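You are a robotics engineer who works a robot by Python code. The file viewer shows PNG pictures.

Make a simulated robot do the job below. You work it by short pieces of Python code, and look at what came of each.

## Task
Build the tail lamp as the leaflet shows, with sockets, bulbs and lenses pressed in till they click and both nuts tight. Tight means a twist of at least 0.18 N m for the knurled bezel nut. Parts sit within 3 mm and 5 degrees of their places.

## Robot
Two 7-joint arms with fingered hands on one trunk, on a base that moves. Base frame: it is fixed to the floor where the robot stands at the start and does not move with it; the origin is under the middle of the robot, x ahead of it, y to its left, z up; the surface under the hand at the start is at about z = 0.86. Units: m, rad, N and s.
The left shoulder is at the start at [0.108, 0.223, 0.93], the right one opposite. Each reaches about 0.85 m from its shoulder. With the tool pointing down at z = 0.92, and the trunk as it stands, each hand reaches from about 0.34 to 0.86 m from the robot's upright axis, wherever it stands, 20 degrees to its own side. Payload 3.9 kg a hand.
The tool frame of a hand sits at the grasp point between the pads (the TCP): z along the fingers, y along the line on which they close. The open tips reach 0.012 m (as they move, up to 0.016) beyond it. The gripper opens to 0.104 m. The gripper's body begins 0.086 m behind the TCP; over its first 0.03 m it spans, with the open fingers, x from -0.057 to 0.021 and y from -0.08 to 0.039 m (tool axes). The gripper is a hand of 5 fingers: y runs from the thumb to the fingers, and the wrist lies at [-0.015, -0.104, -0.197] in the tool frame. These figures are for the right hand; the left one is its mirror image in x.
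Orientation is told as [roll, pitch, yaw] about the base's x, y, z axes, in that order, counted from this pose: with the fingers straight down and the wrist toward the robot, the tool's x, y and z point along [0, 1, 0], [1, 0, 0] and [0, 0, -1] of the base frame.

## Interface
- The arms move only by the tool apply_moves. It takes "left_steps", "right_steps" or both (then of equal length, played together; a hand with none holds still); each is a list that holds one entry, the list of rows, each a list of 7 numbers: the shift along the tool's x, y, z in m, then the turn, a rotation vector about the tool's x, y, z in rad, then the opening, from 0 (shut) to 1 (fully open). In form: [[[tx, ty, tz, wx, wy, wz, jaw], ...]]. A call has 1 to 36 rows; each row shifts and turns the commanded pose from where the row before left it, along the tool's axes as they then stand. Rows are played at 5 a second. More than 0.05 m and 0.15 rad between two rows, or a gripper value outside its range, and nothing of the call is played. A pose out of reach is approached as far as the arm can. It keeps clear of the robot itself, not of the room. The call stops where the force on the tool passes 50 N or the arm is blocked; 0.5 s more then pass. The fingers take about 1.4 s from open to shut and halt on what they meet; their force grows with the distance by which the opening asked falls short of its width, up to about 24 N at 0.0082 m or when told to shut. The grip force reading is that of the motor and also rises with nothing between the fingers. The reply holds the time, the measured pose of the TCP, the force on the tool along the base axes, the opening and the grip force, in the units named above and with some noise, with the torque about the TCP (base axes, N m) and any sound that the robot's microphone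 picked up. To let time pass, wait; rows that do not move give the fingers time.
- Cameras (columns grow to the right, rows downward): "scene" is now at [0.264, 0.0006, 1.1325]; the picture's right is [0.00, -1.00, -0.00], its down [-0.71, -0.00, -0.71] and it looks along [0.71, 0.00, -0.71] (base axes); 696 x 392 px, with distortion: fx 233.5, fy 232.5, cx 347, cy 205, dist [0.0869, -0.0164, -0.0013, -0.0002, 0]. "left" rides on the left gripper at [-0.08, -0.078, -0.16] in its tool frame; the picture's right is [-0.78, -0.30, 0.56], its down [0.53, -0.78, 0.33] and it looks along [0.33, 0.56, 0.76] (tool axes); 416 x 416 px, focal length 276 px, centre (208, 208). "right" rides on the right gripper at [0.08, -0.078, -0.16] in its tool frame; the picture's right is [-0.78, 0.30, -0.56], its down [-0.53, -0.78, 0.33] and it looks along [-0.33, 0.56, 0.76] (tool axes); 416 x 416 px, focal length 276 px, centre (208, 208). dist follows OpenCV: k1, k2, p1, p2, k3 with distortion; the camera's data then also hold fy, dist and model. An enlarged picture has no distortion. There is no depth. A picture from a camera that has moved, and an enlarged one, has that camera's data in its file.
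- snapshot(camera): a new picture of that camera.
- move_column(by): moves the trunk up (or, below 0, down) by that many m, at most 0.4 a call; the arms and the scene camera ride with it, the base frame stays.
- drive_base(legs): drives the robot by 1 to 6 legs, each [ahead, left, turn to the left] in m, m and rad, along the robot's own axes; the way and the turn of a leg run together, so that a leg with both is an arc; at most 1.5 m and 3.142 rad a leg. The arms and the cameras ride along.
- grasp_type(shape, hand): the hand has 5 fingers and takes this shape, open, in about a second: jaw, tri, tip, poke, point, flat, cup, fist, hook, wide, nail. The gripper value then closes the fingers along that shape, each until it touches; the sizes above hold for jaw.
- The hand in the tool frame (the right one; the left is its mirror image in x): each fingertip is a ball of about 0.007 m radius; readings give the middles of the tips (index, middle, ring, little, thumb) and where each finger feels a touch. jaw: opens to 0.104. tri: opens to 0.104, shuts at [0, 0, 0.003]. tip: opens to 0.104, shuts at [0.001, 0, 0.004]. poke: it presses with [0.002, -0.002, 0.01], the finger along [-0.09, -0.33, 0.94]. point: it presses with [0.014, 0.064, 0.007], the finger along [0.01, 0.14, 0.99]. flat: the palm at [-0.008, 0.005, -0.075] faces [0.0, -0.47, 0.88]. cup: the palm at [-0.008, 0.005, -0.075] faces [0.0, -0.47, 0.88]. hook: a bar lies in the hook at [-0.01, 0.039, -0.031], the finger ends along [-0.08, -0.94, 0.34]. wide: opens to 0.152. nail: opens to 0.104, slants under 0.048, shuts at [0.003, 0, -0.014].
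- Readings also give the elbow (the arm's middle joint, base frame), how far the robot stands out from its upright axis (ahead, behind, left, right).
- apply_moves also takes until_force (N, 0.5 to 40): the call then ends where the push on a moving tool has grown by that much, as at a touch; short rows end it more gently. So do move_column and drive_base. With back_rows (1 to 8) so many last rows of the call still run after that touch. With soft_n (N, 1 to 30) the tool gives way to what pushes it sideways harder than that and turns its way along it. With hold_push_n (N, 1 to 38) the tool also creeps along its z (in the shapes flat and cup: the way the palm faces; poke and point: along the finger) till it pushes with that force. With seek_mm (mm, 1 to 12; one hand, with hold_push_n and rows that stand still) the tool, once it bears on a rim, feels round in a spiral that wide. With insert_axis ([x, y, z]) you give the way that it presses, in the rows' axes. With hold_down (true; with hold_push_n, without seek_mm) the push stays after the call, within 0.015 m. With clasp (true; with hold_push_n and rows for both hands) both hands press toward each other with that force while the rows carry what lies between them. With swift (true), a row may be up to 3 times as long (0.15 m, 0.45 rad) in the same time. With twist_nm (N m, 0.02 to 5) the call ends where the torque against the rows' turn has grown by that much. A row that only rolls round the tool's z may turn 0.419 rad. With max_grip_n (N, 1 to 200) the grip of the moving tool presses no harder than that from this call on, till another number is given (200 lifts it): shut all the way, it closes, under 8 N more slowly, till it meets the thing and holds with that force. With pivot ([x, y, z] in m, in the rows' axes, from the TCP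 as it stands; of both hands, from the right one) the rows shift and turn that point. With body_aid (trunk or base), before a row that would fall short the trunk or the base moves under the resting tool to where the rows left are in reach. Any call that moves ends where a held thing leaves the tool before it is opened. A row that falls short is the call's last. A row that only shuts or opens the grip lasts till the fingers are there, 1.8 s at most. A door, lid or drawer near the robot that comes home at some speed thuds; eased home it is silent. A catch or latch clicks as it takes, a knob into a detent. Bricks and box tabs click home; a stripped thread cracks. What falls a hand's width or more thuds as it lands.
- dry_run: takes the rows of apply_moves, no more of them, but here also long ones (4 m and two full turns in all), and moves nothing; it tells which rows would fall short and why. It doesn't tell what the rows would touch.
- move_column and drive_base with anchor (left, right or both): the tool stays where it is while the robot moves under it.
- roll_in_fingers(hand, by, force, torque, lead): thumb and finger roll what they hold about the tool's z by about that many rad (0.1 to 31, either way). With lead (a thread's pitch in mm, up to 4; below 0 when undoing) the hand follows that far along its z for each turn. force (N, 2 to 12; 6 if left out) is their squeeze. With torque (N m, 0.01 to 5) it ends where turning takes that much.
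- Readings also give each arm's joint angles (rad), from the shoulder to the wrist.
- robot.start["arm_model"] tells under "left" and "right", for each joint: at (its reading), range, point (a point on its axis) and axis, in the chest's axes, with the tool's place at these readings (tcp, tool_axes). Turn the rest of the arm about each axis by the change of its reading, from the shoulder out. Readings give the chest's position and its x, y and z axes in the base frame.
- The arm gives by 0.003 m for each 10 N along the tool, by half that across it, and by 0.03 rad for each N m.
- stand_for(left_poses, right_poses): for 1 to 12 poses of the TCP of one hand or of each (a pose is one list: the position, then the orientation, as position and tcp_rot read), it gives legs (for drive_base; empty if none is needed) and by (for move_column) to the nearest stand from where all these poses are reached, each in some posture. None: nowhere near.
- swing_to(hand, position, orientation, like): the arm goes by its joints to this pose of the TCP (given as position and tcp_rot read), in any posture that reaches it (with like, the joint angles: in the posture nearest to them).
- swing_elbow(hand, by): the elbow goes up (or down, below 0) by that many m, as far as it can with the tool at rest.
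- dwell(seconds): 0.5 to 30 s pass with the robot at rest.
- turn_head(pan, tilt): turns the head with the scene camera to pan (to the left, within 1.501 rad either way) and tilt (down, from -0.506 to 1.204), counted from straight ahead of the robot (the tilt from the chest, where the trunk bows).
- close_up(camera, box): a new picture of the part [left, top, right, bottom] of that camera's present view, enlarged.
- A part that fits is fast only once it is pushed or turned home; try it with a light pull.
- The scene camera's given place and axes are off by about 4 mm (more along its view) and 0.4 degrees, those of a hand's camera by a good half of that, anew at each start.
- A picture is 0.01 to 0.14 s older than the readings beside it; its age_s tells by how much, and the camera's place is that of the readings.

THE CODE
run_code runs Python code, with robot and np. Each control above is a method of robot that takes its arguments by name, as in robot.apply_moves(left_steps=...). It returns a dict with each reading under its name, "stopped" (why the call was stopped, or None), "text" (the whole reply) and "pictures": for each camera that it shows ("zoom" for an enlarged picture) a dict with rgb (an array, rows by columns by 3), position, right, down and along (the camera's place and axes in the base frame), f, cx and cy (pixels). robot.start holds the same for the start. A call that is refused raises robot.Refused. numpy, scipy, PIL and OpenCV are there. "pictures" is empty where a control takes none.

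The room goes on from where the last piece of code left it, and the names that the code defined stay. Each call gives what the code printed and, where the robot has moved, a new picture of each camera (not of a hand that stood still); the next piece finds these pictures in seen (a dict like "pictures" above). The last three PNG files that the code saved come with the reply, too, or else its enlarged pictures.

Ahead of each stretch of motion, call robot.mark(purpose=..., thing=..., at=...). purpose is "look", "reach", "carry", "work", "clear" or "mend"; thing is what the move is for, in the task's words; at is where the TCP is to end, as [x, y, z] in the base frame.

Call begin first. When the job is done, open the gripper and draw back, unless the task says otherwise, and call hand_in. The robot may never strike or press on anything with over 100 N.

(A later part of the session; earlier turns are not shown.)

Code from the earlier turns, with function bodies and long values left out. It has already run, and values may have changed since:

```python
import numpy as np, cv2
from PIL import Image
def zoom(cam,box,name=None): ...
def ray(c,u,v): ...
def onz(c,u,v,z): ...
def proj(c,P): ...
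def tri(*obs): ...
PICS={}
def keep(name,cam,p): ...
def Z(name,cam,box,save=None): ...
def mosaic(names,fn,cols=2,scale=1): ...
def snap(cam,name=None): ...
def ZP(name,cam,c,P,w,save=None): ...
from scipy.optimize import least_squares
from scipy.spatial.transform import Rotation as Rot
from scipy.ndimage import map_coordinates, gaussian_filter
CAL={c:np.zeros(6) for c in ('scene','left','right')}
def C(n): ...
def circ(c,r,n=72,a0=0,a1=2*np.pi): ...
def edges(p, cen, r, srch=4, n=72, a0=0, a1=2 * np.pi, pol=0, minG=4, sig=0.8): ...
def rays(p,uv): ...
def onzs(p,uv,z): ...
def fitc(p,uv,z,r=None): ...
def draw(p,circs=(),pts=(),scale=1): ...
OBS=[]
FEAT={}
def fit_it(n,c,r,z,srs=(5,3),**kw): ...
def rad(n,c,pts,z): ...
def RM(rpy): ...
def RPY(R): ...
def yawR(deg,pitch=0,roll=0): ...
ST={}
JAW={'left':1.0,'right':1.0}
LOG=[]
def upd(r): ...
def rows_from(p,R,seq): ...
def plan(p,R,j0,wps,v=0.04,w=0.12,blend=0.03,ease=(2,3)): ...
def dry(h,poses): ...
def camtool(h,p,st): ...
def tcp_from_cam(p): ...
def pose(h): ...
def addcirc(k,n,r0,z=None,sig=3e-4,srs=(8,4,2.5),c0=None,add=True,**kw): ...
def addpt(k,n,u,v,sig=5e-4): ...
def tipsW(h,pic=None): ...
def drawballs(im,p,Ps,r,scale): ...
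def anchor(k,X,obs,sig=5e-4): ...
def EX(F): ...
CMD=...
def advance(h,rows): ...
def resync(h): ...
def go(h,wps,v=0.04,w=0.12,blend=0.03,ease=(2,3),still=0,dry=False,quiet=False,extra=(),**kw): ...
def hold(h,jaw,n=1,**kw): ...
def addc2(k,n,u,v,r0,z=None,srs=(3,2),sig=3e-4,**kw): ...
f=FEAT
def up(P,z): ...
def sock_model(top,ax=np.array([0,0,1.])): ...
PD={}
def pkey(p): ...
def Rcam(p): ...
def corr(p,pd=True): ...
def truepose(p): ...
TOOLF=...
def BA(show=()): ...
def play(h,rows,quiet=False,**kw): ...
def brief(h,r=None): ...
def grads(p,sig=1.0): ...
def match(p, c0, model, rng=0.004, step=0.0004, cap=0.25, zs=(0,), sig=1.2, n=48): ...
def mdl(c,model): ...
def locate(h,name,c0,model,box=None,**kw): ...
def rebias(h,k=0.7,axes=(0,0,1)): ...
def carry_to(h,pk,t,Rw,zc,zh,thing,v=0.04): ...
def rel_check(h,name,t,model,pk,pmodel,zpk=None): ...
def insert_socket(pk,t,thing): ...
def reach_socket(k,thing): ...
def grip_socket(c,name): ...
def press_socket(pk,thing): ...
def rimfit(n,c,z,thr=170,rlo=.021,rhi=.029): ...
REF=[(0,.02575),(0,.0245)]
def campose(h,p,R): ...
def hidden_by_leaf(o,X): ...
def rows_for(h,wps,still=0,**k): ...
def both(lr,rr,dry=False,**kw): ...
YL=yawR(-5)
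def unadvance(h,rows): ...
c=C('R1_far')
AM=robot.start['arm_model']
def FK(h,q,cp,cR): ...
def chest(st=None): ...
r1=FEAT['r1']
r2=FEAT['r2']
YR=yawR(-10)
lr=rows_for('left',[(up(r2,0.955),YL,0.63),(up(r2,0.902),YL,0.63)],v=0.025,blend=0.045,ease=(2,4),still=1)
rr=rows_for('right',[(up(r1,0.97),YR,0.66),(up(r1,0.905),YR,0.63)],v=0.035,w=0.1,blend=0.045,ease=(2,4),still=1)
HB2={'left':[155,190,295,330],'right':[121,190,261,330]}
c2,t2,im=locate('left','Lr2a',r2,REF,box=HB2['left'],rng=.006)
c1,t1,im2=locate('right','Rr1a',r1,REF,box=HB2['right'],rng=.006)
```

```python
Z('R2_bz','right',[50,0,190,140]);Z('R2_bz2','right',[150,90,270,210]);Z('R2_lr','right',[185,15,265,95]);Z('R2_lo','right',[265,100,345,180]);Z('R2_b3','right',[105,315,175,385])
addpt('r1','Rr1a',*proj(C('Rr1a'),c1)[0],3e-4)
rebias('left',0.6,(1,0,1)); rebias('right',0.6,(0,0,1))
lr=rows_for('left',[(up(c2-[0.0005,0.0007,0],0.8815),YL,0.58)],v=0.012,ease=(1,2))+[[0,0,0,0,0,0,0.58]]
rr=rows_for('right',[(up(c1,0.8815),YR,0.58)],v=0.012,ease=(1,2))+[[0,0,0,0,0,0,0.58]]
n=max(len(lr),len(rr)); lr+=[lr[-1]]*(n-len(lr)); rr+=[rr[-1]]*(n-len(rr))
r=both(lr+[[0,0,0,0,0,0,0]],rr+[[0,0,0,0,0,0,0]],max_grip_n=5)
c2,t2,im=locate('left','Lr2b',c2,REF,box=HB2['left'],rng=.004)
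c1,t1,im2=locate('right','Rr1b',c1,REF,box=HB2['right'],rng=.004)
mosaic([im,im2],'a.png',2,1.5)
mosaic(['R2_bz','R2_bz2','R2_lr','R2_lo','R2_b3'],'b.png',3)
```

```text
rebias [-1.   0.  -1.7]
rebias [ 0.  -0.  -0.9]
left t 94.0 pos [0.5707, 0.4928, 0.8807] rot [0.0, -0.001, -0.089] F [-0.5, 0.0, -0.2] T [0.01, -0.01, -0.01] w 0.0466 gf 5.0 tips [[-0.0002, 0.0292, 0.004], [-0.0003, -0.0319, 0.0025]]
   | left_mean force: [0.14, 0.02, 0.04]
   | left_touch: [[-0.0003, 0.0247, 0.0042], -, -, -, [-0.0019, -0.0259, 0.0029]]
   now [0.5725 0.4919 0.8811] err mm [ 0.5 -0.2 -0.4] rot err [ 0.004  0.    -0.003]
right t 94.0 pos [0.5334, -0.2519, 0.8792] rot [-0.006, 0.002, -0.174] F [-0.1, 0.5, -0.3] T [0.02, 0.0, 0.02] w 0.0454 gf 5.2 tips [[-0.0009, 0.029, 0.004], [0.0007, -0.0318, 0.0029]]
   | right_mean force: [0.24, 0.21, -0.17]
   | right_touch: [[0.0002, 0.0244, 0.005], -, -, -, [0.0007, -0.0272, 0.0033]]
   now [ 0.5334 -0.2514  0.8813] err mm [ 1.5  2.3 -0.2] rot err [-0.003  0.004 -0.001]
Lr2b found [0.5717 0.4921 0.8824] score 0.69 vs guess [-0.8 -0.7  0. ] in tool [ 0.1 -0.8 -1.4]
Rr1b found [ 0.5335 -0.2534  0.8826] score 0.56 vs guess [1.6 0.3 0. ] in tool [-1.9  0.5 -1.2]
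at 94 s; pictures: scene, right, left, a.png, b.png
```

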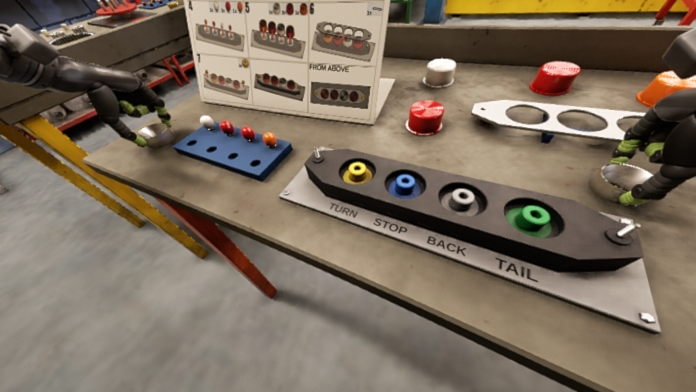

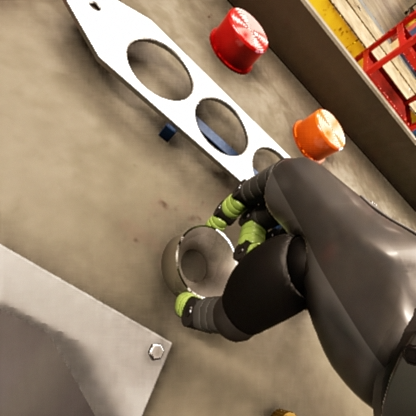

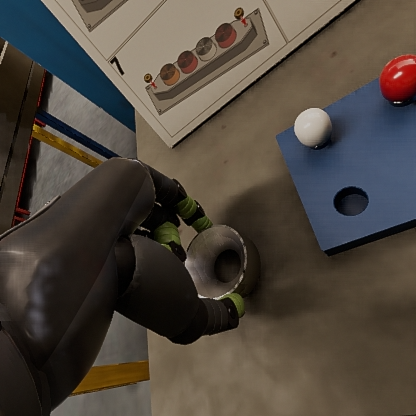

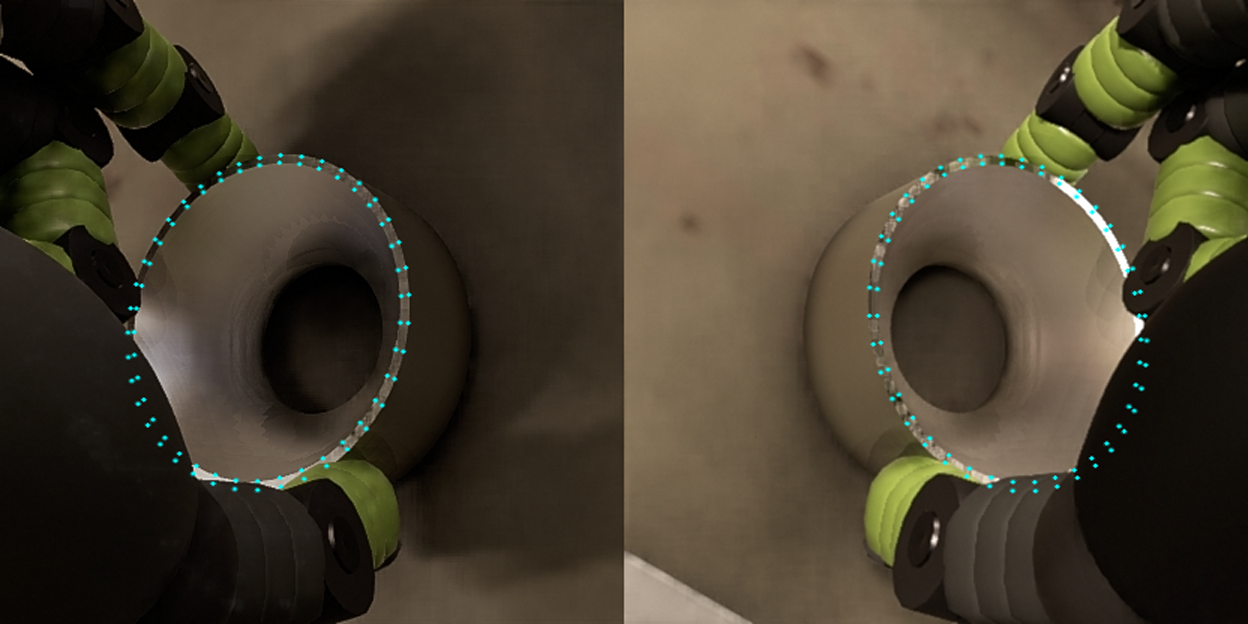

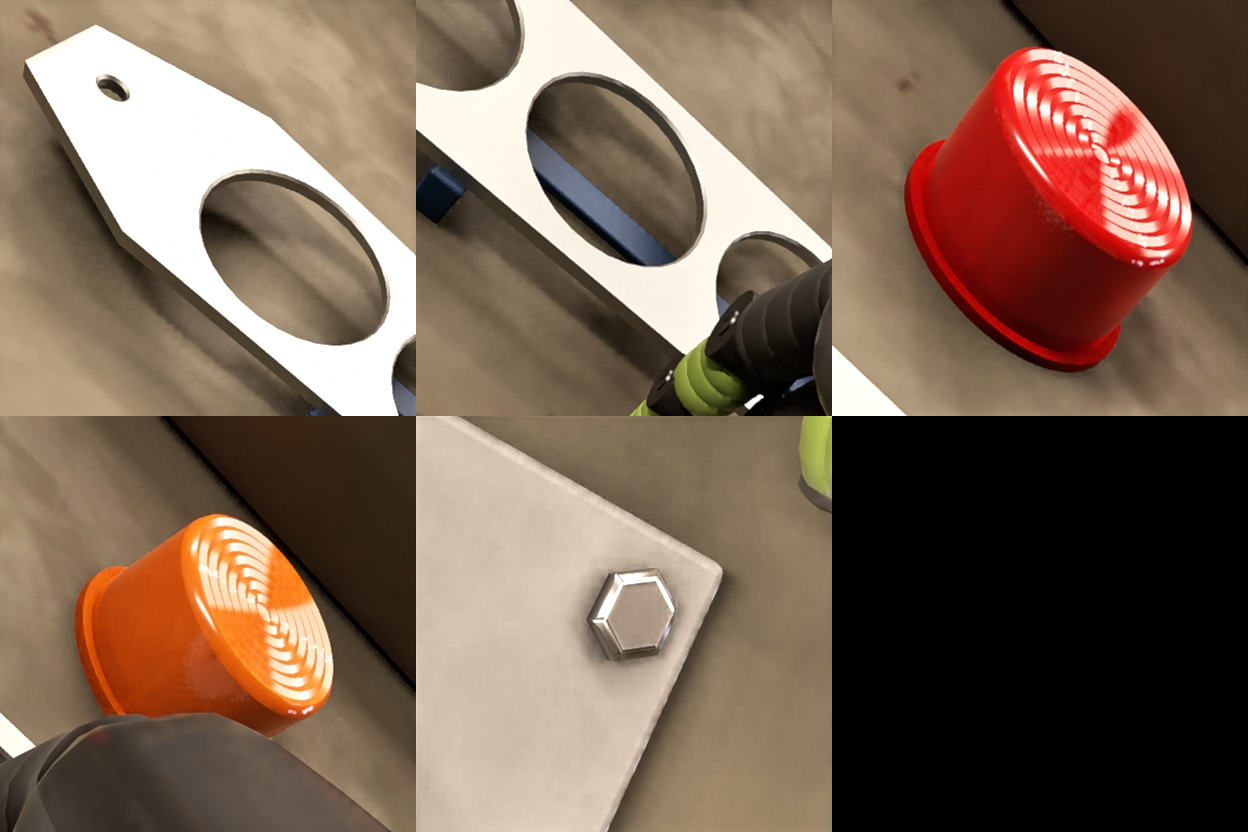

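```python
addpt('b3','R2_b3',641-416,616-416,4e-4);addpt('bzL','R2_bz',112,87);addpt('lr2','R2_lr',1101-832,153);addpt('lo','R2_lo',264,613-416)
t1=np.array([-0.001,0.0,-0.002]); YR=yawR(-10)
carry_to('right','hg',t1,YR,0.955,0.932,'reflector',v=0.03)
def refl_check(h,name,t,pk):
    p=corr(Z(name,h,HB2[h])); tp,R=tcp_from_cam(PICS[name]); c0=tp+R@t
    c,s=match(p,c0,REF+[(-.0205,.013)],rng=.003,zs=(-.002,-.001,0,.001,.002))
    hc,s2=match(p,FEAT[pk],[(0.012,.0272),(.011,.0263),(0,.021),(.0162,.0107),(.0162,.0063),(.015,.012)],rng=.004)
    print('part',c,round(s,2),'in tool',(R.T@(c-tp)*1000).round(1),'| place',hc,round(s2,2),'vs map',((hc-FEAT[pk])*1000).round(1),'| part-place',((c-hc)*1000).round(1))
    return R.T@(c-tp),hc,draw(p,mdl(c,REF+[(-.0205,.013),(-.022,.02575)])+mdl(hc,[(.012,.0272),(.0162,.0063)]),scale=1.5)
t1,hc,im=refl_check('right','Rr1c',t1,'hg')
Rf=snap('right'); ZP('Rr1_w','right',corr(Rf),up(f['hw'],.895),110)
ZP('Sr1','scene',corr(snap('scene')),up(f['hg'],.91),160); mosaic([im,'Sr1'],'a.png')
```

```text
right t 96.8 pos [0.4447, -0.1273, 0.9309] rot [-0.006, 0.002, -0.174] F [0.3, 0.4, -0.6] T [0.01, -0.03, 0.05] w 0.0454 gf 4.8 tips [[-0.0009, 0.029, 0.004], [0.0007, -0.0318, 0.0029]]
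   | right_touch: [[-0.0001, 0.0243, 0.0042], -, -, -, [0.0012, -0.0276, 0.0027]]
   now [ 0.444  -0.1277  0.9345] err mm [1.3 0.5 2.5] rot err [-0.005  0.003 -0.002]
part [ 0.4442 -0.1286  0.9345] 0.61 in tool [-0.9  0.4 -0. ] | place [ 0.4432 -0.1324  0.888 ] 0.54 vs map [ 0.7 -3.2  0. ] | part-place [ 1.   3.8 46.5]
at 97 s; pictures: scene, right, a.png
```

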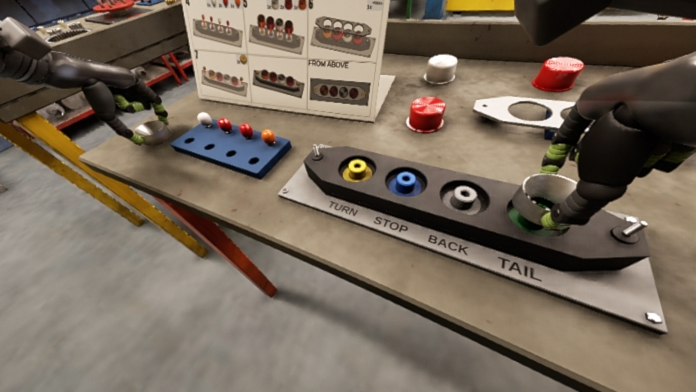

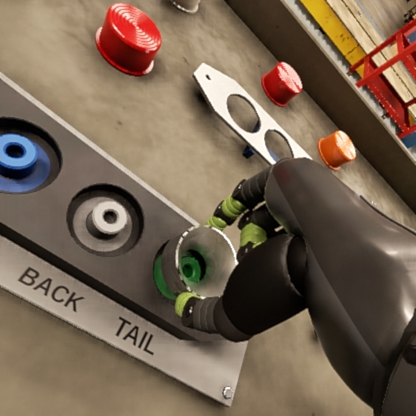

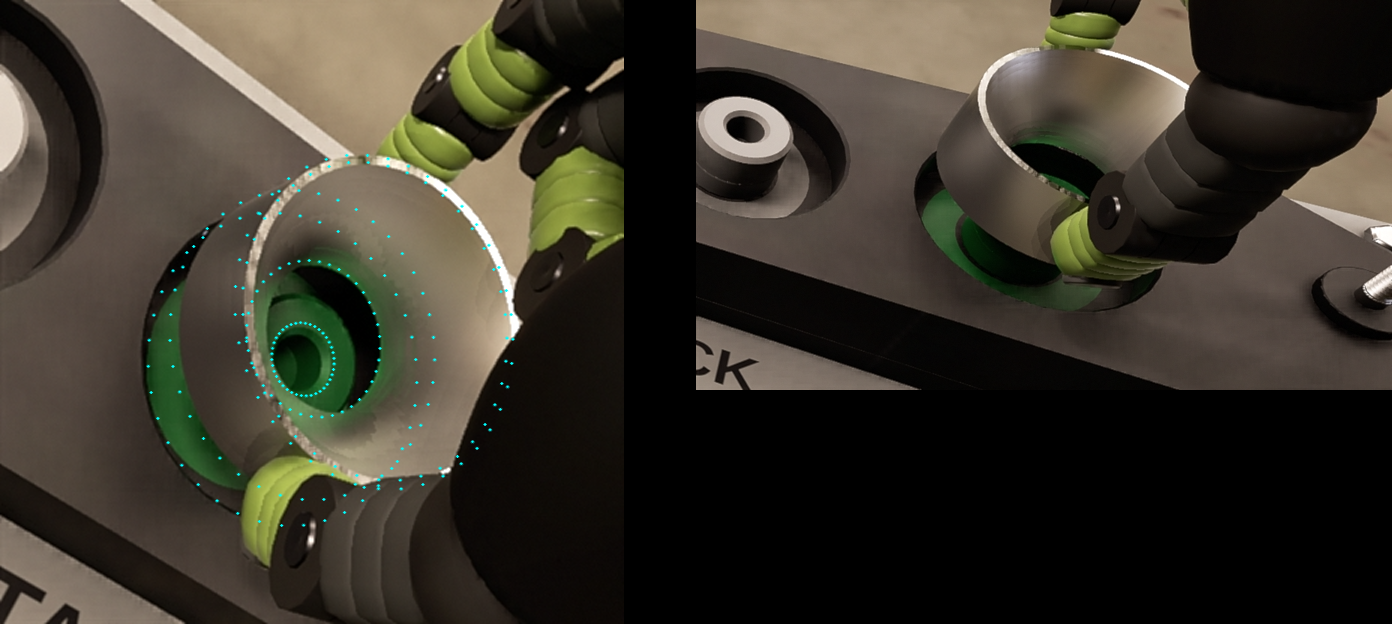

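```python
from scipy.optimize import minimize
def score_pts(p,G,X,T,cap=0.25):
    gx,gy=G; uv=proj(p,X); t=proj(p,X+T*1e-5)-uv; N=np.stack([t[:,1],-t[:,0]],1); N/=np.linalg.norm(N,axis=1)[:,None]+1e-12; s=0
    for k in range(3):
        a=map_coordinates(gx[...,k],[uv[:,1],uv[:,0]],order=1); b=map_coordinates(gy[...,k],[uv[:,1],uv[:,0]],order=1)
        s=s+(a*N[:,0]+b*N[:,1])**2
    s=np.sqrt(s); return s/(s+cap)
def mpts(model,n=60):
    X=[];T=[]
    for m in model:
        a0,a1=np.radians(m[2:] or (0,360)); a=np.linspace(a0,a1,max(8,int(n*(a1-a0)/2/np.pi)),endpoint=False)
        X.append(np.stack([m[1]*np.cos(a),m[1]*np.sin(a),0*a+m[0]],1)); T.append(np.stack([-np.sin(a),np.cos(a),0*a],1))
    return np.vstack(X),np.vstack(T)
def fit5(ps,c0,model,w0=(0,0),sz=0.002,st=0.08):
    # centre and tilt of a round part from one or more corrected pictures
    X,T=mpts(model); x=np.array([0,0,0,w0[0]/.03,w0[1]/.03],float)
    for sig in(3,1.6,0.9):
        Gs=[grads(p,sig) for p in ps]
        def cost(x):
            W=Rot.from_rotvec([x[3]*.03,x[4]*.03,0]).as_matrix()
            return -np.mean([score_pts(p,G,c0+x[:3]*1e-3+X@W.T,T@W.T,0.25).mean() for p,G in zip(ps,Gs)])+0.005*((x[2]*1e-3/sz)**2+((x[3]*.03/st)**2+(x[4]*.03/st)**2))
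        s=minimize(cost,x,method='Nelder-Mead',options=dict(initial_simplex=np.vstack([x,x+np.eye(5)*sig*.4]),xatol=.02,fatol=1e-4,maxiter=500)); x=s.x
    return c0+x[:3]*1e-3,np.array([x[3]*.03,x[4]*.03,0]),-s.fun
def drawm(im,p,c,w,model,scale=1,col=(0,255,255)):
    X,T=mpts(model,48); W=Rot.from_rotvec(w).as_matrix()
    for q in proj(p,c+X@W.T):
        if abs(q).max()<5000: cv2.circle(im,tuple(int(x) for x in np.round(((q+.5)*scale-.5)*16)),14,col,-1,cv2.LINE_AA,4)
    return im
def locpose(items,verbose=True):
    # items: (picture name, world centre, model); solves this hand pose's error against the map
    key=pkey(PICS[items[0][0]]); PD.pop(key,None); ob=[]
    for n,c,m in items:
        p=C(n); cc,s=match(p,c,m,rng=.005); ob.append((n,np.array(c),proj(p,cc)[0],m,cc))
        if verbose: print('  ',n,'off',((cc-c)*1000).round(1),round(s,2))
    def res(d):
        PD[key]=d; out=[d/np.array([.0015]*3+[.002]*3)]
        for n,c,uv,m,cc in ob:
            p=C(n); out.append((proj(p,c)[0]-uv)*np.linalg.norm(c-p['position'])/p['f']/2e-4)
        return np.concatenate(out)
    s=least_squares(res,np.zeros(6),x_scale=1e-3,loss='soft_l1'); PD[key]=s.x
    print('pose error mm/mrad',(s.x*1000).round(1),'res',np.abs(s.fun[6:]).max().round(1)); return s.x
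PKS=[(0.012,.0272),(0,.021),(.0162,.0107),(.0162,.0063),(.015,.012)]
STOP_=[(0,.0107),(0,.0063),(-.0013,.012),(-.0013,.005)]
ZP('Rr1_b','right',corr(Rf),up(f['hb'],.895),90); Z('Rr1_p','right',[190,346,260,416]); Z('Rr1_l','right',[90,0,170,80])
for n,k in(('Rr1_w','hw'),('Rr1_b','hb')):
    c,s=match(C(n),up(f[k],.9042),STOP_,rng=.005); print(k,c-up(f[k],.9042),s); addpt('t'+k,n,*proj(C(n),c)[0],3e-4)
c,s=match(C('Sr1'),up(f['hw'],.9042),STOP_); print(c-up(f['hw'],.9042),s)
locpose([('Rr1_w',up(f['hw'],.9042),STOP_),('Rr1_b',up(f['hb'],.9042),STOP_),('Rr1c',up(f['hg'],.9042),[(0,.0063),(-.0013,.005)])])
OBS[:]=[o for o in OBS if o[0] not in('thw','thb')]
tp,R=truepose('Rr1c'); REF3=REF+[(-.0205,.013),(-.022,.02575,60,200)]
c,w,s=fit5([C('Rr1c'),C('Sr1')],tp+R@np.array([-.001,0,-.002]),REF3)
print(c,np.degrees(w),s,'tool',R.T@(c-tp),'true tcp',tp,'bottom - pocket',c+Rot.from_rotvec(w).apply([0,0,-.022])-f['hg'])
mosaic([drawm(draw(C('Rr1c'),mdl(f['hg'],PKS[:1]+PKS[3:4]),scale=1.5),C('Rr1c'),c,w,REF3,1.5,(255,0,255)),drawm(draw(C('Sr1'),mdl(f['hg'],PKS[:1])),C('Sr1'),c,w,REF3,1,(255,0,255))],'a.png')
```

```text
hw [ 0.0014 -0.0019  0.    ] 0.7541241742445135
hb [ 0.0019 -0.0014  0.    ] 0.6376382916108546
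[ 0.0006 -0.0002  0.    ] 0.8606789575758761
   Rr1_w off [ 1.4 -1.9  0. ] 0.75
   Rr1_b off [ 1.9 -1.4  0. ] 0.64
   Rr1c off [ 0.2 -3.   0. ] 0.75
pose error mm/mrad [ 0.   1.7 -2.3 -0.3  0.1  5.1] res 2.7
[ 0.4457 -0.1278  0.9329] [1.7981 2.4778 0.    ] 0.5393494191216067 tool [-0.0015  0.002  -0.0007] true tcp [ 0.444  -0.126   0.9322] bottom - pocket [0.0023 0.002  0.023 ]
at 97 s; pictures: a.png
```

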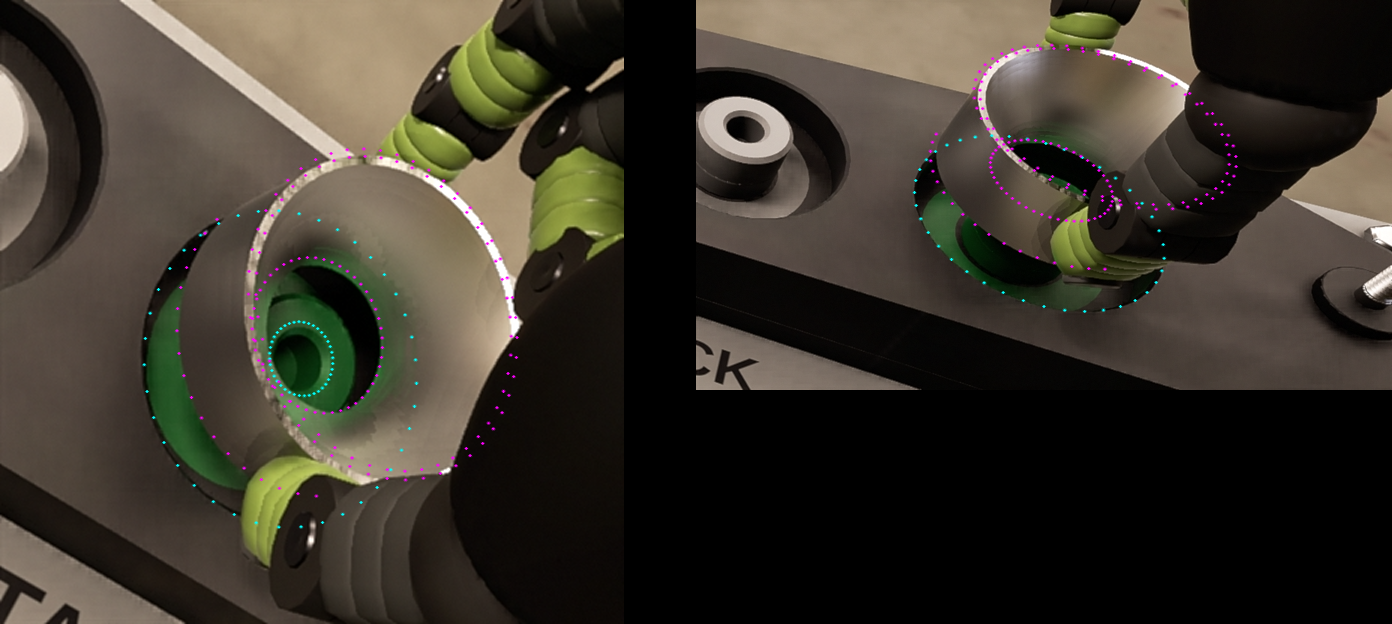

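```python
import inspect
TIES=[('t'+k[1],k,np.array([0,0,.0162]),np.array([1.5e-4,1.5e-4,3e-4])) for k in('hy','hb','hw','hg')]
def BA(show=()):
    names=sorted({o[0] for o in OBS})
    for k in names:
        if k not in FEAT:
            ob=[(C(n),u,v) for kk,n,u,v,s in OBS if kk==k]
            FEAT[k]=tri(*ob)[0] if len(ob)>1 else onz(*ob[0],0.89)
    cams=['scene','left','right']
    keys=sorted({pkey(PICS[o[1]]) for o in OBS if PICS[o[1]]['cam']!='scene'}|{pkey(v[0]) for v in TOOLF.values()})
    nk=len(keys); nf=18+6*nk
    x0=np.concatenate([CAL[c] for c in cams]+[PD.get(k,np.zeros(6)) for k in keys]+[FEAT[k] for k in names])
    pri=np.array([.003,.003,.005,.005,.005,.005]+[.002,.002,.003,.003,.003,.003]*2+[.0009,.0009,.0009,.002,.002,.002]*nk)
    D=[]
    for k,n,u,v,s in OBS:
        p=PICS[n]; q=dict(p); q.update(right=np.array([1.,0,0]),down=np.array([0,1.,0]),along=np.array([0,0,1.]))
        hand=p['cam']!='scene'
        D.append((names.index(k),cams.index(p['cam']),Rcam(p),np.array(p['position']),rays(q,[u,v])[0],s,keys.index(pkey(p)) if hand else nk,tcp_from_cam(p)[0] if hand else np.zeros(3)))
    fi,ci,Rs,Os,ds,ss,ki,Ts=[np.array(a) for a in zip(*D)]
    TF=[(names.index(k),keys.index(pkey(p)),*tcp_from_cam(p),t) for k,(p,t) in TOOLF.items() if k in names]
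    def geo(x):
        K=x[:18].reshape(3,6); Dp=np.vstack([x[18:nf].reshape(-1,6),np.zeros(6)]); X=x[nf:].reshape(-1,3)
        dR=Rot.from_rotvec(K[:,3:]).as_matrix(); W=Rot.from_rotvec(Dp[:,3:]).as_matrix()
        Y=np.einsum('nji,nj->ni',W[ki],X[fi]-Dp[ki,:3]-Ts)+Ts
        Y=np.einsum('nji,nj->ni',Rs,Y-Os)-K[ci,:3]
        Y=np.einsum('nji,nj->ni',dR[ci],Y)
        return (Y[:,:2]-ds[:,:2]*Y[:,2:])/np.linalg.norm(ds,axis=1)[:,None]**.5
    def res(x):
        X=x[nf:].reshape(-1,3); F=dict(zip(names,X)); Dp=x[18:nf].reshape(-1,6)
        out=[(geo(x)/ss[:,None]).ravel(),x[:nf]/pri]
        for grp,pitch,sg in ((['hy','hb','hw','hg'],.07,1e-4),(['sw','sy','sg','sb'],.05,3e-4)):
            a,b,c,d=[F[g] for g in grp]
            out+= [(a-2*b+c)/sg,(b-2*c+d)/sg,[(a[2]-d[2])/1e-4,(np.linalg.norm(a-d)-3*pitch)/(2*sg)]]
        out+=[((F['studL']+F['studR'])-(F['hy']+F['hg']))[:2]/4e-4,[(F['studL'][2]-F['studR'][2])/3e-4]]
        for a,b in [('trayA','trayB'),('b1','b2'),('b1','b3'),('b1','b4'),('c1','c2'),('c1','c3'),('c1','c4'),('c1','c5'),('c1','c0'),('n1','n2'),('lo','lr1'),('lo','lr2'),('lo','lw')]: out.append([(F[a][2]-F[b][2])/3e-4])
        for a,b,o,sg in TIES:
            if a in F and b in F: out.append((F[a]-F[b]-o)/sg)
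        for i,j,t,R,tt in TF: out.append((X[i]-(t+Dp[j,:3]+Rot.from_rotvec(Dp[j,3:]).as_matrix()@R@tt))/3e-4)
        return np.concatenate(out)
    s=least_squares(res,x0,loss='soft_l1',x_scale=1e-3,max_nfev=30)
    for i,c in enumerate(cams): CAL[c]=s.x[6*i:6*i+6]
    for i,k in enumerate(keys): PD[k]=s.x[18+6*i:24+6*i]
    sd=np.sqrt(np.diag(np.linalg.pinv(s.jac.T@s.jac)))
    for i,k in enumerate(names):
        FEAT[k]=s.x[nf+3*i:nf+3+3*i]
        if k in show: print(k,FEAT[k],(sd[nf+3*i:nf+3+3*i]*1000).round(1))
    print({c:(CAL[c]*1000).round(1) for c in cams})
    g=np.linalg.norm(geo(s.x),axis=1)*1000
    print('rms mm',np.sqrt((g**2).mean()).round(2),'worst',[(OBS[i][0],OBS[i][1],float(g[i].round(1))) for i in np.argsort(-g)[:5]])
for k in 'ybwg': FEAT['t'+k]=FEAT['h'+k]+[0,0,.0162]
def addm(k,n,model,sig=3e-4,**kw):
    c,s=match(C(n),FEAT[k],model,**kw); addpt(k,n,*proj(C(n),c)[0],sig); return c,s
for k,n,m in [('tw','Rr1_w',STOP_),('tb','Rr1_b',STOP_),('tg','Rr1c',[(0,.0063),(-.0013,.005)]),('tw','Sr1',STOP_),('ty','S9',STOP_),('tb','Sb5',STOP_),('tw','Sw5',STOP_)]: print(k,n,addm(k,n,m))
p,R=tcp_from_cam(PICS['Rr1a']); tips=np.array([[-0.0001, 0.0394, 0.0045], [-0.0001, -0.0416, 0.0028]])
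pc=corr(PICS['Rr1a'],pd=False)
im=drawballs(draw(pc,scale=2),pc,p+tips@R.T,.0068,2); print(proj(pc,p+tips@R.T))
mosaic([im,cv2.resize(PICS['Rr1_p']['rgb'],None,fx=1,fy=1)],'a.png',1)
print(proj(C('Rr1_p'),f['b4']))
```

```text
tw Rr1_w (array([ 0.4599, -0.0611,  0.9041]), np.float64(0.7431761026694677))
tb Rr1_b (array([0.4772, 0.0065, 0.9041]), np.float64(0.6005099322752019))
tg Rr1c (array([ 0.4419, -0.1292,  0.9042]), np.float64(0.7225623027696394))
tw Sr1 (array([ 0.4605, -0.0615,  0.9041]), np.float64(0.8610177471835944))
ty S9 (array([0.495 , 0.0736, 0.9041]), np.float64(0.7933465147040121))
tb Sb5 (array([0.4778, 0.0063, 0.9041]), np.float64(0.8637587857516328))
tw Sw5 (array([ 0.4605, -0.0616,  0.9041]), np.float64(0.8377195771505258))
[[287.798   79.996 ]
 [184.1544 389.8569]]
[[232.717  283.5316]]
at 97 s; pictures: a.png
```

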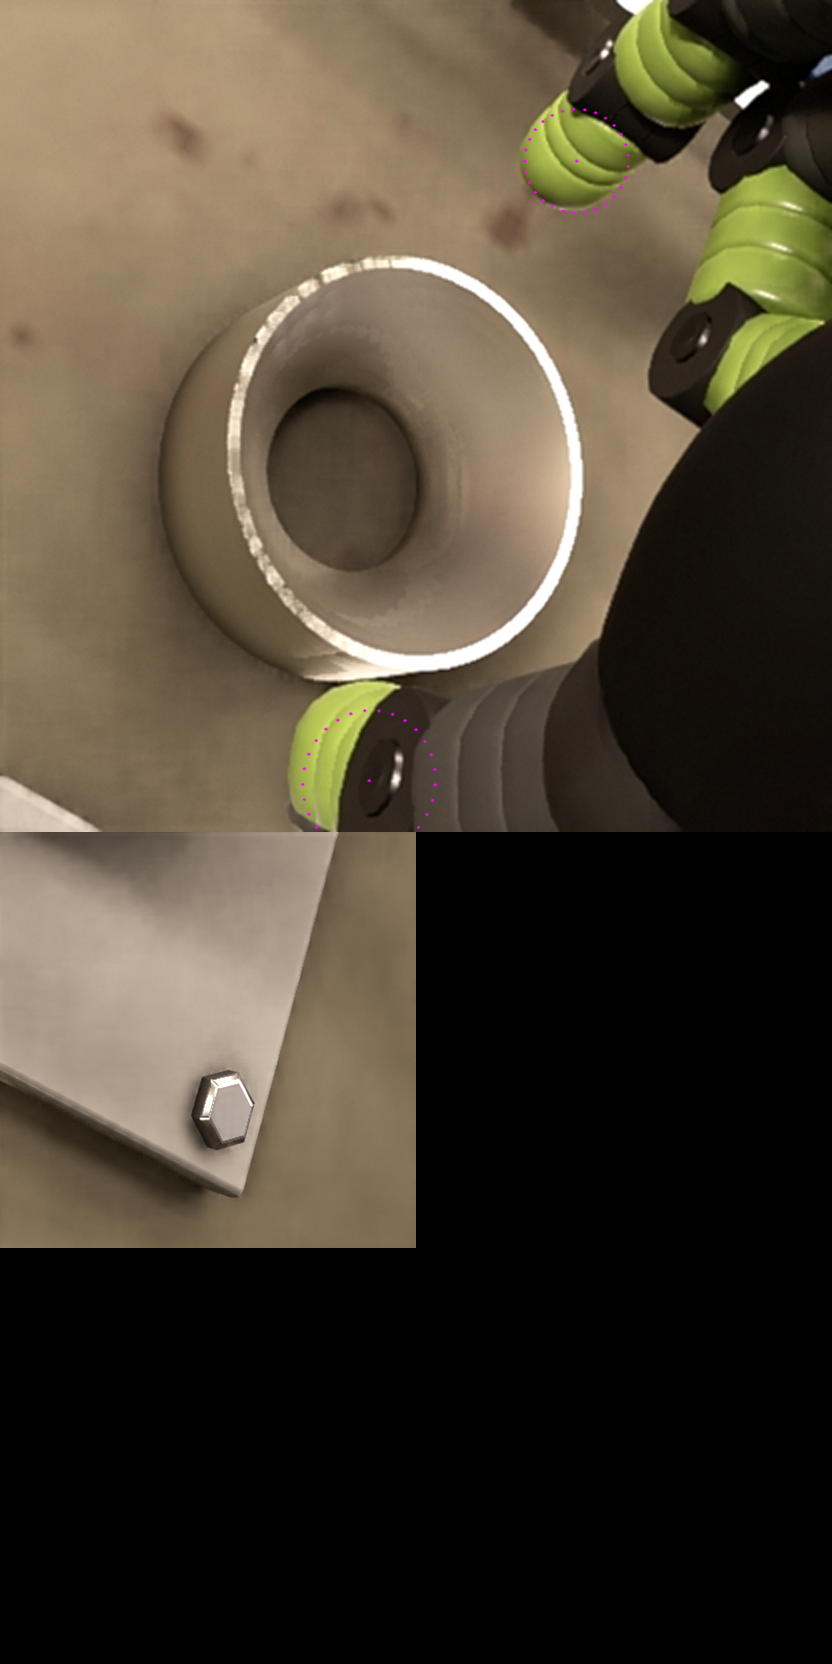

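```python
addpt('b4','Rr1_p',229,279,4e-4)
for k,tt,(u,v) in (('ti2',tips[0],(286,78)),('tt2',tips[1],(180,383))):
    TOOLF[k]=(PICS['Rr1a'],tt); FEAT[k]=p+R@tt; addpt(k,'Rr1a',u,v,8e-4)
BA(['hg','hw','lo','lr1','lr2','lw','n1','n2','bzL'])
print(PD[pkey(PICS['Rr1c'])]*1000)
def fit5m(ps,c0,model,d=.0015,**kw):
    best=None
    for o in([0,0,0],[d,0,0],[-d,0,0],[0,d,0],[0,-d,0]):
        x=fit5(ps,c0+np.array(o),model,**kw)
        if best is None or x[2]>best[2]: best=x
    return best
tp,R=truepose('Rr1c'); REF3=REF+[(-.0205,.013),(-.022,.02575,60,200)]
c,w,s=fit5m([C('Rr1c'),C('Sr1')],tp+R@np.array([-.001,0,-.001]),REF3)
bot=c+Rot.from_rotvec(w).apply([0,0,-.022])
print(c,np.degrees(w),s,'tool',R.T@(c-tp),'true tcp',tp,'bottom - pocket',bot-f['hg'],'cmd',CMD['right'][0])
mosaic([drawm(draw(C('Rr1c'),mdl(f['hg'],PKS[:1]+PKS[3:4]),scale=1.5),C('Rr1c'),c,w,REF3,1.5,(255,0,255)),drawm(draw(C('Sr1'),mdl(f['hg'],PKS[:1])),C('Sr1'),c,w,REF3,1,(255,0,255))],'a.png')
```

```text
bzL [ 0.6928 -0.1161  0.8815] [1.  0.6 1. ]
hg [ 0.4423 -0.1294  0.8883] [0.4 0.4 0.6]
hw [ 0.4597 -0.0616  0.8883] [0.4 0.4 0.6]
lo [ 0.7526 -0.3943  0.8947] [1.4 1.2 0.9]
lr1 [ 0.6691 -0.02    0.8947] [1.  0.7 0.9]
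lr2 [ 0.8065 -0.2496  0.8947] [1.6 0.9 1. ]
lw [ 0.8441 -0.0474  0.8947] [1.5 0.8 1. ]
n1 [ 0.5413 -0.373   0.8746] [4.  4.2 3.7]
n2 [ 0.4393 -0.3472  0.8746] [2.5 3.9 3.7]
{'scene': array([ 2.8, -0.6, -2.1, -5. , -8.4,  6.3]), 'left': array([-0.2, -0.1,  0.6,  5.9,  0.3,  2. ]), 'right': array([-1.6, -0.1, -1. ,  1.3, -0.2, -1.1])}
rms mm 0.32 worst [('tt2', 'Rr1a', 1.2), ('trayB', 'L0_t', 1.0), ('c2', 'ZL_h', 0.9), ('lo', 'ZR_c', 0.8), ('c1', 'L0_h', 0.8)]
[ 0.222   1.2188 -1.5745 -0.3962  0.1233  1.1852]
[ 0.4444 -0.1285  0.9332] [ 1.9629 -0.1289  0.    ] 0.581144743262405 tool [-0.0019  0.0005 -0.0002] true tcp [ 0.4442 -0.1265  0.9329] bottom - pocket [0.0021 0.0017 0.0229] cmd [ 0.4427 -0.1282  0.932 ]
at 97 s; pictures: a.png
```

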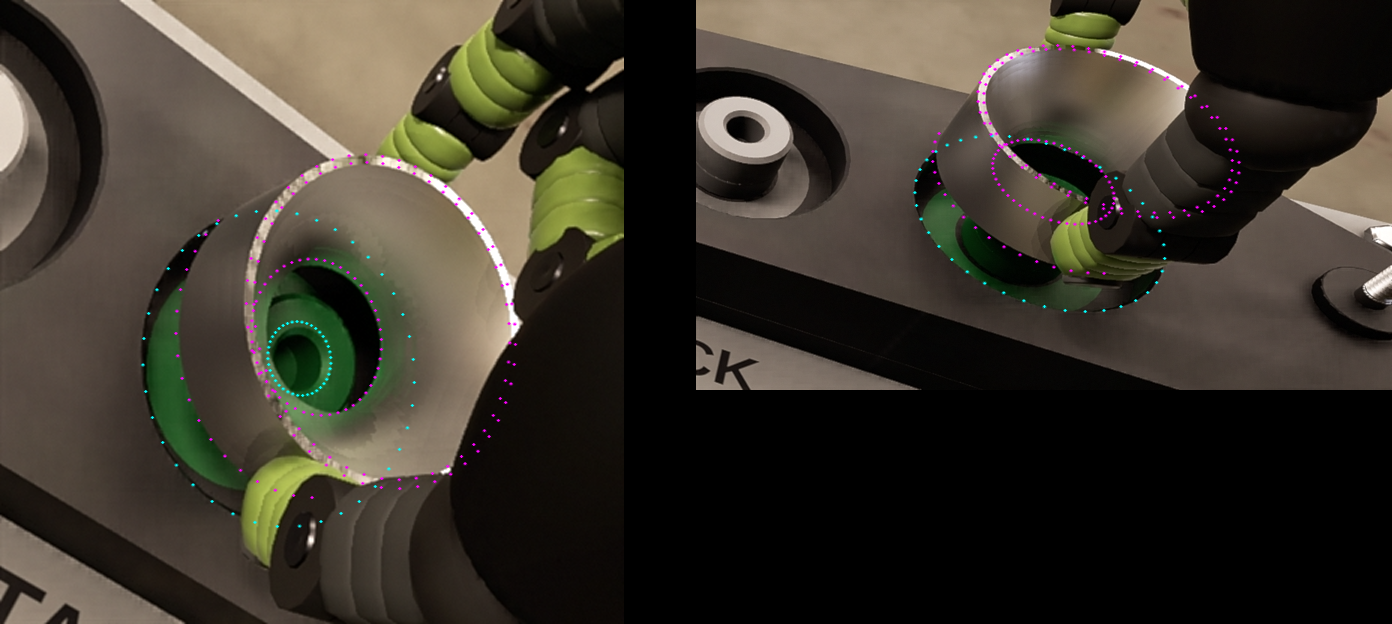

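```python
tg=CMD['right'][0]-[0.0020,0.0012,0]
r=go('right',[(up(tg,0.928),YR,0),(up(tg,0.9125),YR,0)],v=0.004,blend=0.002,ease=(0,0),until_force=4)
Z('Rr1d','right',HB2['right']);ZP('Sr1d','scene',corr(snap('scene')),up(f['hg'],.91),160); mosaic(['Rr1d','Sr1d'],'a.png')
```

```text
right t 98.3 pos [0.4438, -0.127, 0.9122] rot [-0.004, -0.001, -0.174] F [0.1, 0.3, 2.4] T [-0.01, -0.1, 0.0] w 0.0455 gf 5.0 tips [[-0.0009, 0.029, 0.004], [0.0007, -0.0318, 0.0029]]
   | right_touch: [[0.0008, 0.027, 0.0068], -, -, -, [0.0012, -0.0264, 0.0036]]
   now [ 0.4421 -0.128   0.9139] err mm [1.5 1.4 1.4] rot err [-0.003  0.002 -0.001]
at 98 s; pictures: scene, right, a.png
```

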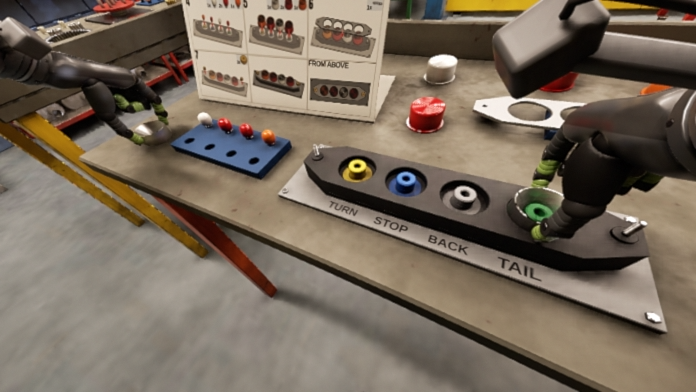

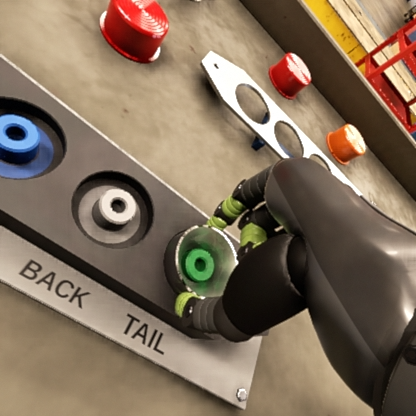

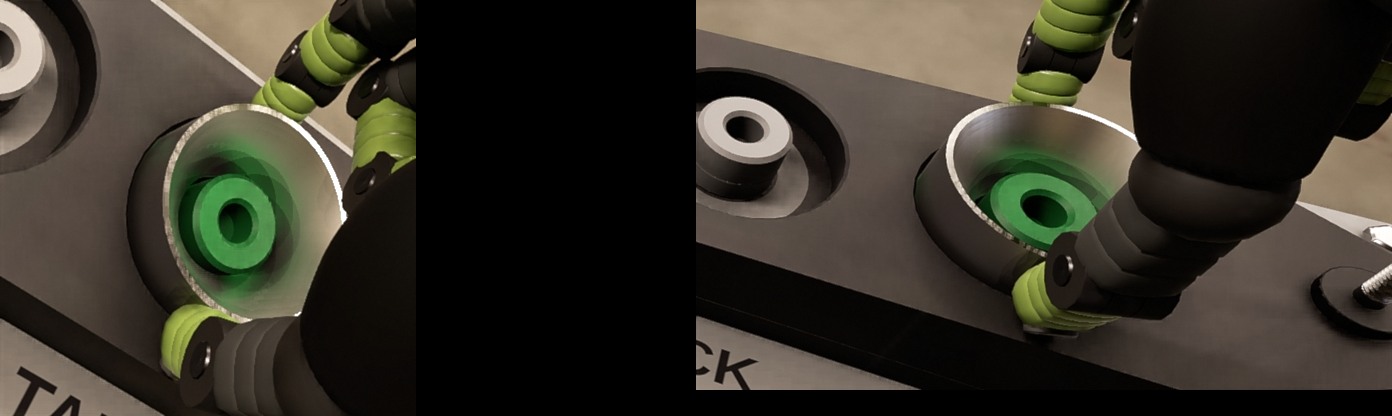

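```python
robot.mark(purpose='clear',thing='reflector',at=[0.56,-0.32,1.0])
hold('right',0.60,quiet=True)
p,R=CMD['right']; CMD['right']=(p+[0.0015,0.001,0],R)
YL2=yawR(-25); t2=np.array([0.0001,-0.0008,-0.0014]); off=YL2@t2; off[2]=0; tg=f['hw']-off
rr=rows_for('right',[(up(CMD['right'][0],0.965),YR,0.6),([0.56,-0.32,1.0],YR,0.63)],v=0.03,blend=0.04)
lr=rows_for('left',[(up(CMD['left'][0],0.965),YL,0),(up(f['studL'],0.965),None,0),(up(tg,0.958),YL2,0),(up(tg,0.932),YL2,0)],v=0.04,blend=[0.05,0.03,0.022],ease=(3,4),still=2)
robot.mark(purpose='carry',thing='reflector',at=[float(x) for x in up(tg,0.913)])
r=both(lr,rr)
Lf=snap('left'); Z('Lr2c','left',HB2['left']); ZP('Lr2_g','left',corr(Lf),up(f['hg'],.9),120); ZP('Sr2','scene',corr(snap('scene')),up(f['hw']*.7+f['hg']*.3,.91),200)
locpose([('Lr2_g',f['tg'],STOP_),('Lr2c',f['tw'],[(0,.0063),(-.0013,.005)])])
REF3L=REF+[(-.0205,.0127),(-.022,.02575,160,300)]
tp,R=truepose('Lr2c'); c,w,s=fit5m([C('Lr2c'),C('Sr2')],tp+R@t2,REF3L)
bot=c+Rot.from_rotvec(w).apply([0,0,-.022])
print(c,np.degrees(w),s,'tool',R.T@(c-tp),'true tcp',tp,'bottom - pocket',bot-f['hw'],'cmd',CMD['left'][0])
mosaic([drawm(draw(C('Lr2c'),mdl(f['hw'],PKS[:1]+PKS[3:4]),scale=1.5),C('Lr2c'),c,w,REF3L,1.5,(255,0,255)),drawm(draw(C('Sr2'),mdl(f['hw'],PKS[:1])+mdl(up(f['hg'],.9103),REF)),C('Sr2'),c,w,REF3L,1,(255,0,255))],'a.png')
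Image.fromarray(draw(C('Lr2_g'),mdl(up(f['hg'],.9103),REF[:1]),scale=2)).save('b.png')
```

```text
left t 100.8 pos [0.5719, 0.4915, 0.8907] rot [0.0, -0.001, -0.089] F [0.5, 0.4, 0.0] T [0.02, 0.03, -0.01] w 0.0464 gf 4.9 tips [[-0.0002, 0.0292, 0.004], [-0.0003, -0.0333, 0.0034]]
   | left_touch: [[0.0009, 0.0232, 0.0044], -, -, -, [-0.0006, -0.0273, 0.0029]]
   | stopped in row 3 (right hand): the held thing left the tool; the commanded pose is now the measured one
   now [0.5735 0.4912 0.8916] err mm [0. 0. 0.] rot err [0. 0. 0.]
right t 100.8 pos [0.4427, -0.1272, 0.9209] rot [-0.005, 0.002, -0.174] F [0.3, -0.9, -0.4] T [0.01, 0.0, -0.01] w 0.0629 gf 0.1 tips [[-0.0006, 0.0385, 0.004], [0.0004, -0.0394, 0.0029]]
   | stopped in row 3 (right hand): the held thing left the tool; the commanded pose is now the measured one
   now [ 0.4414 -0.1272  0.9234] err mm [0. 0. 0.] rot err [0. 0. 0.]
   Lr2_g off [-5.4 -5.4  0. ] 0.0
   Lr2c off [-5.4 -5.4  0. ] 0.0
pose error mm/mrad [ 5.7  2.6 -1.7 -1.4  0.4 -0.9] res 0.0
[0.5785 0.4941 0.8909] [0.2987 0.0753 0.    ] 0.3281107707842635 tool [ 0.0003 -0.0007 -0.001 ] true tcp [0.5792 0.4938 0.89  ] bottom - pocket [ 0.1187  0.5558 -0.0193] cmd [0.5735 0.4912 0.8916]
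at 101 s; pictures: scene, right, left, a.png, b.png
```

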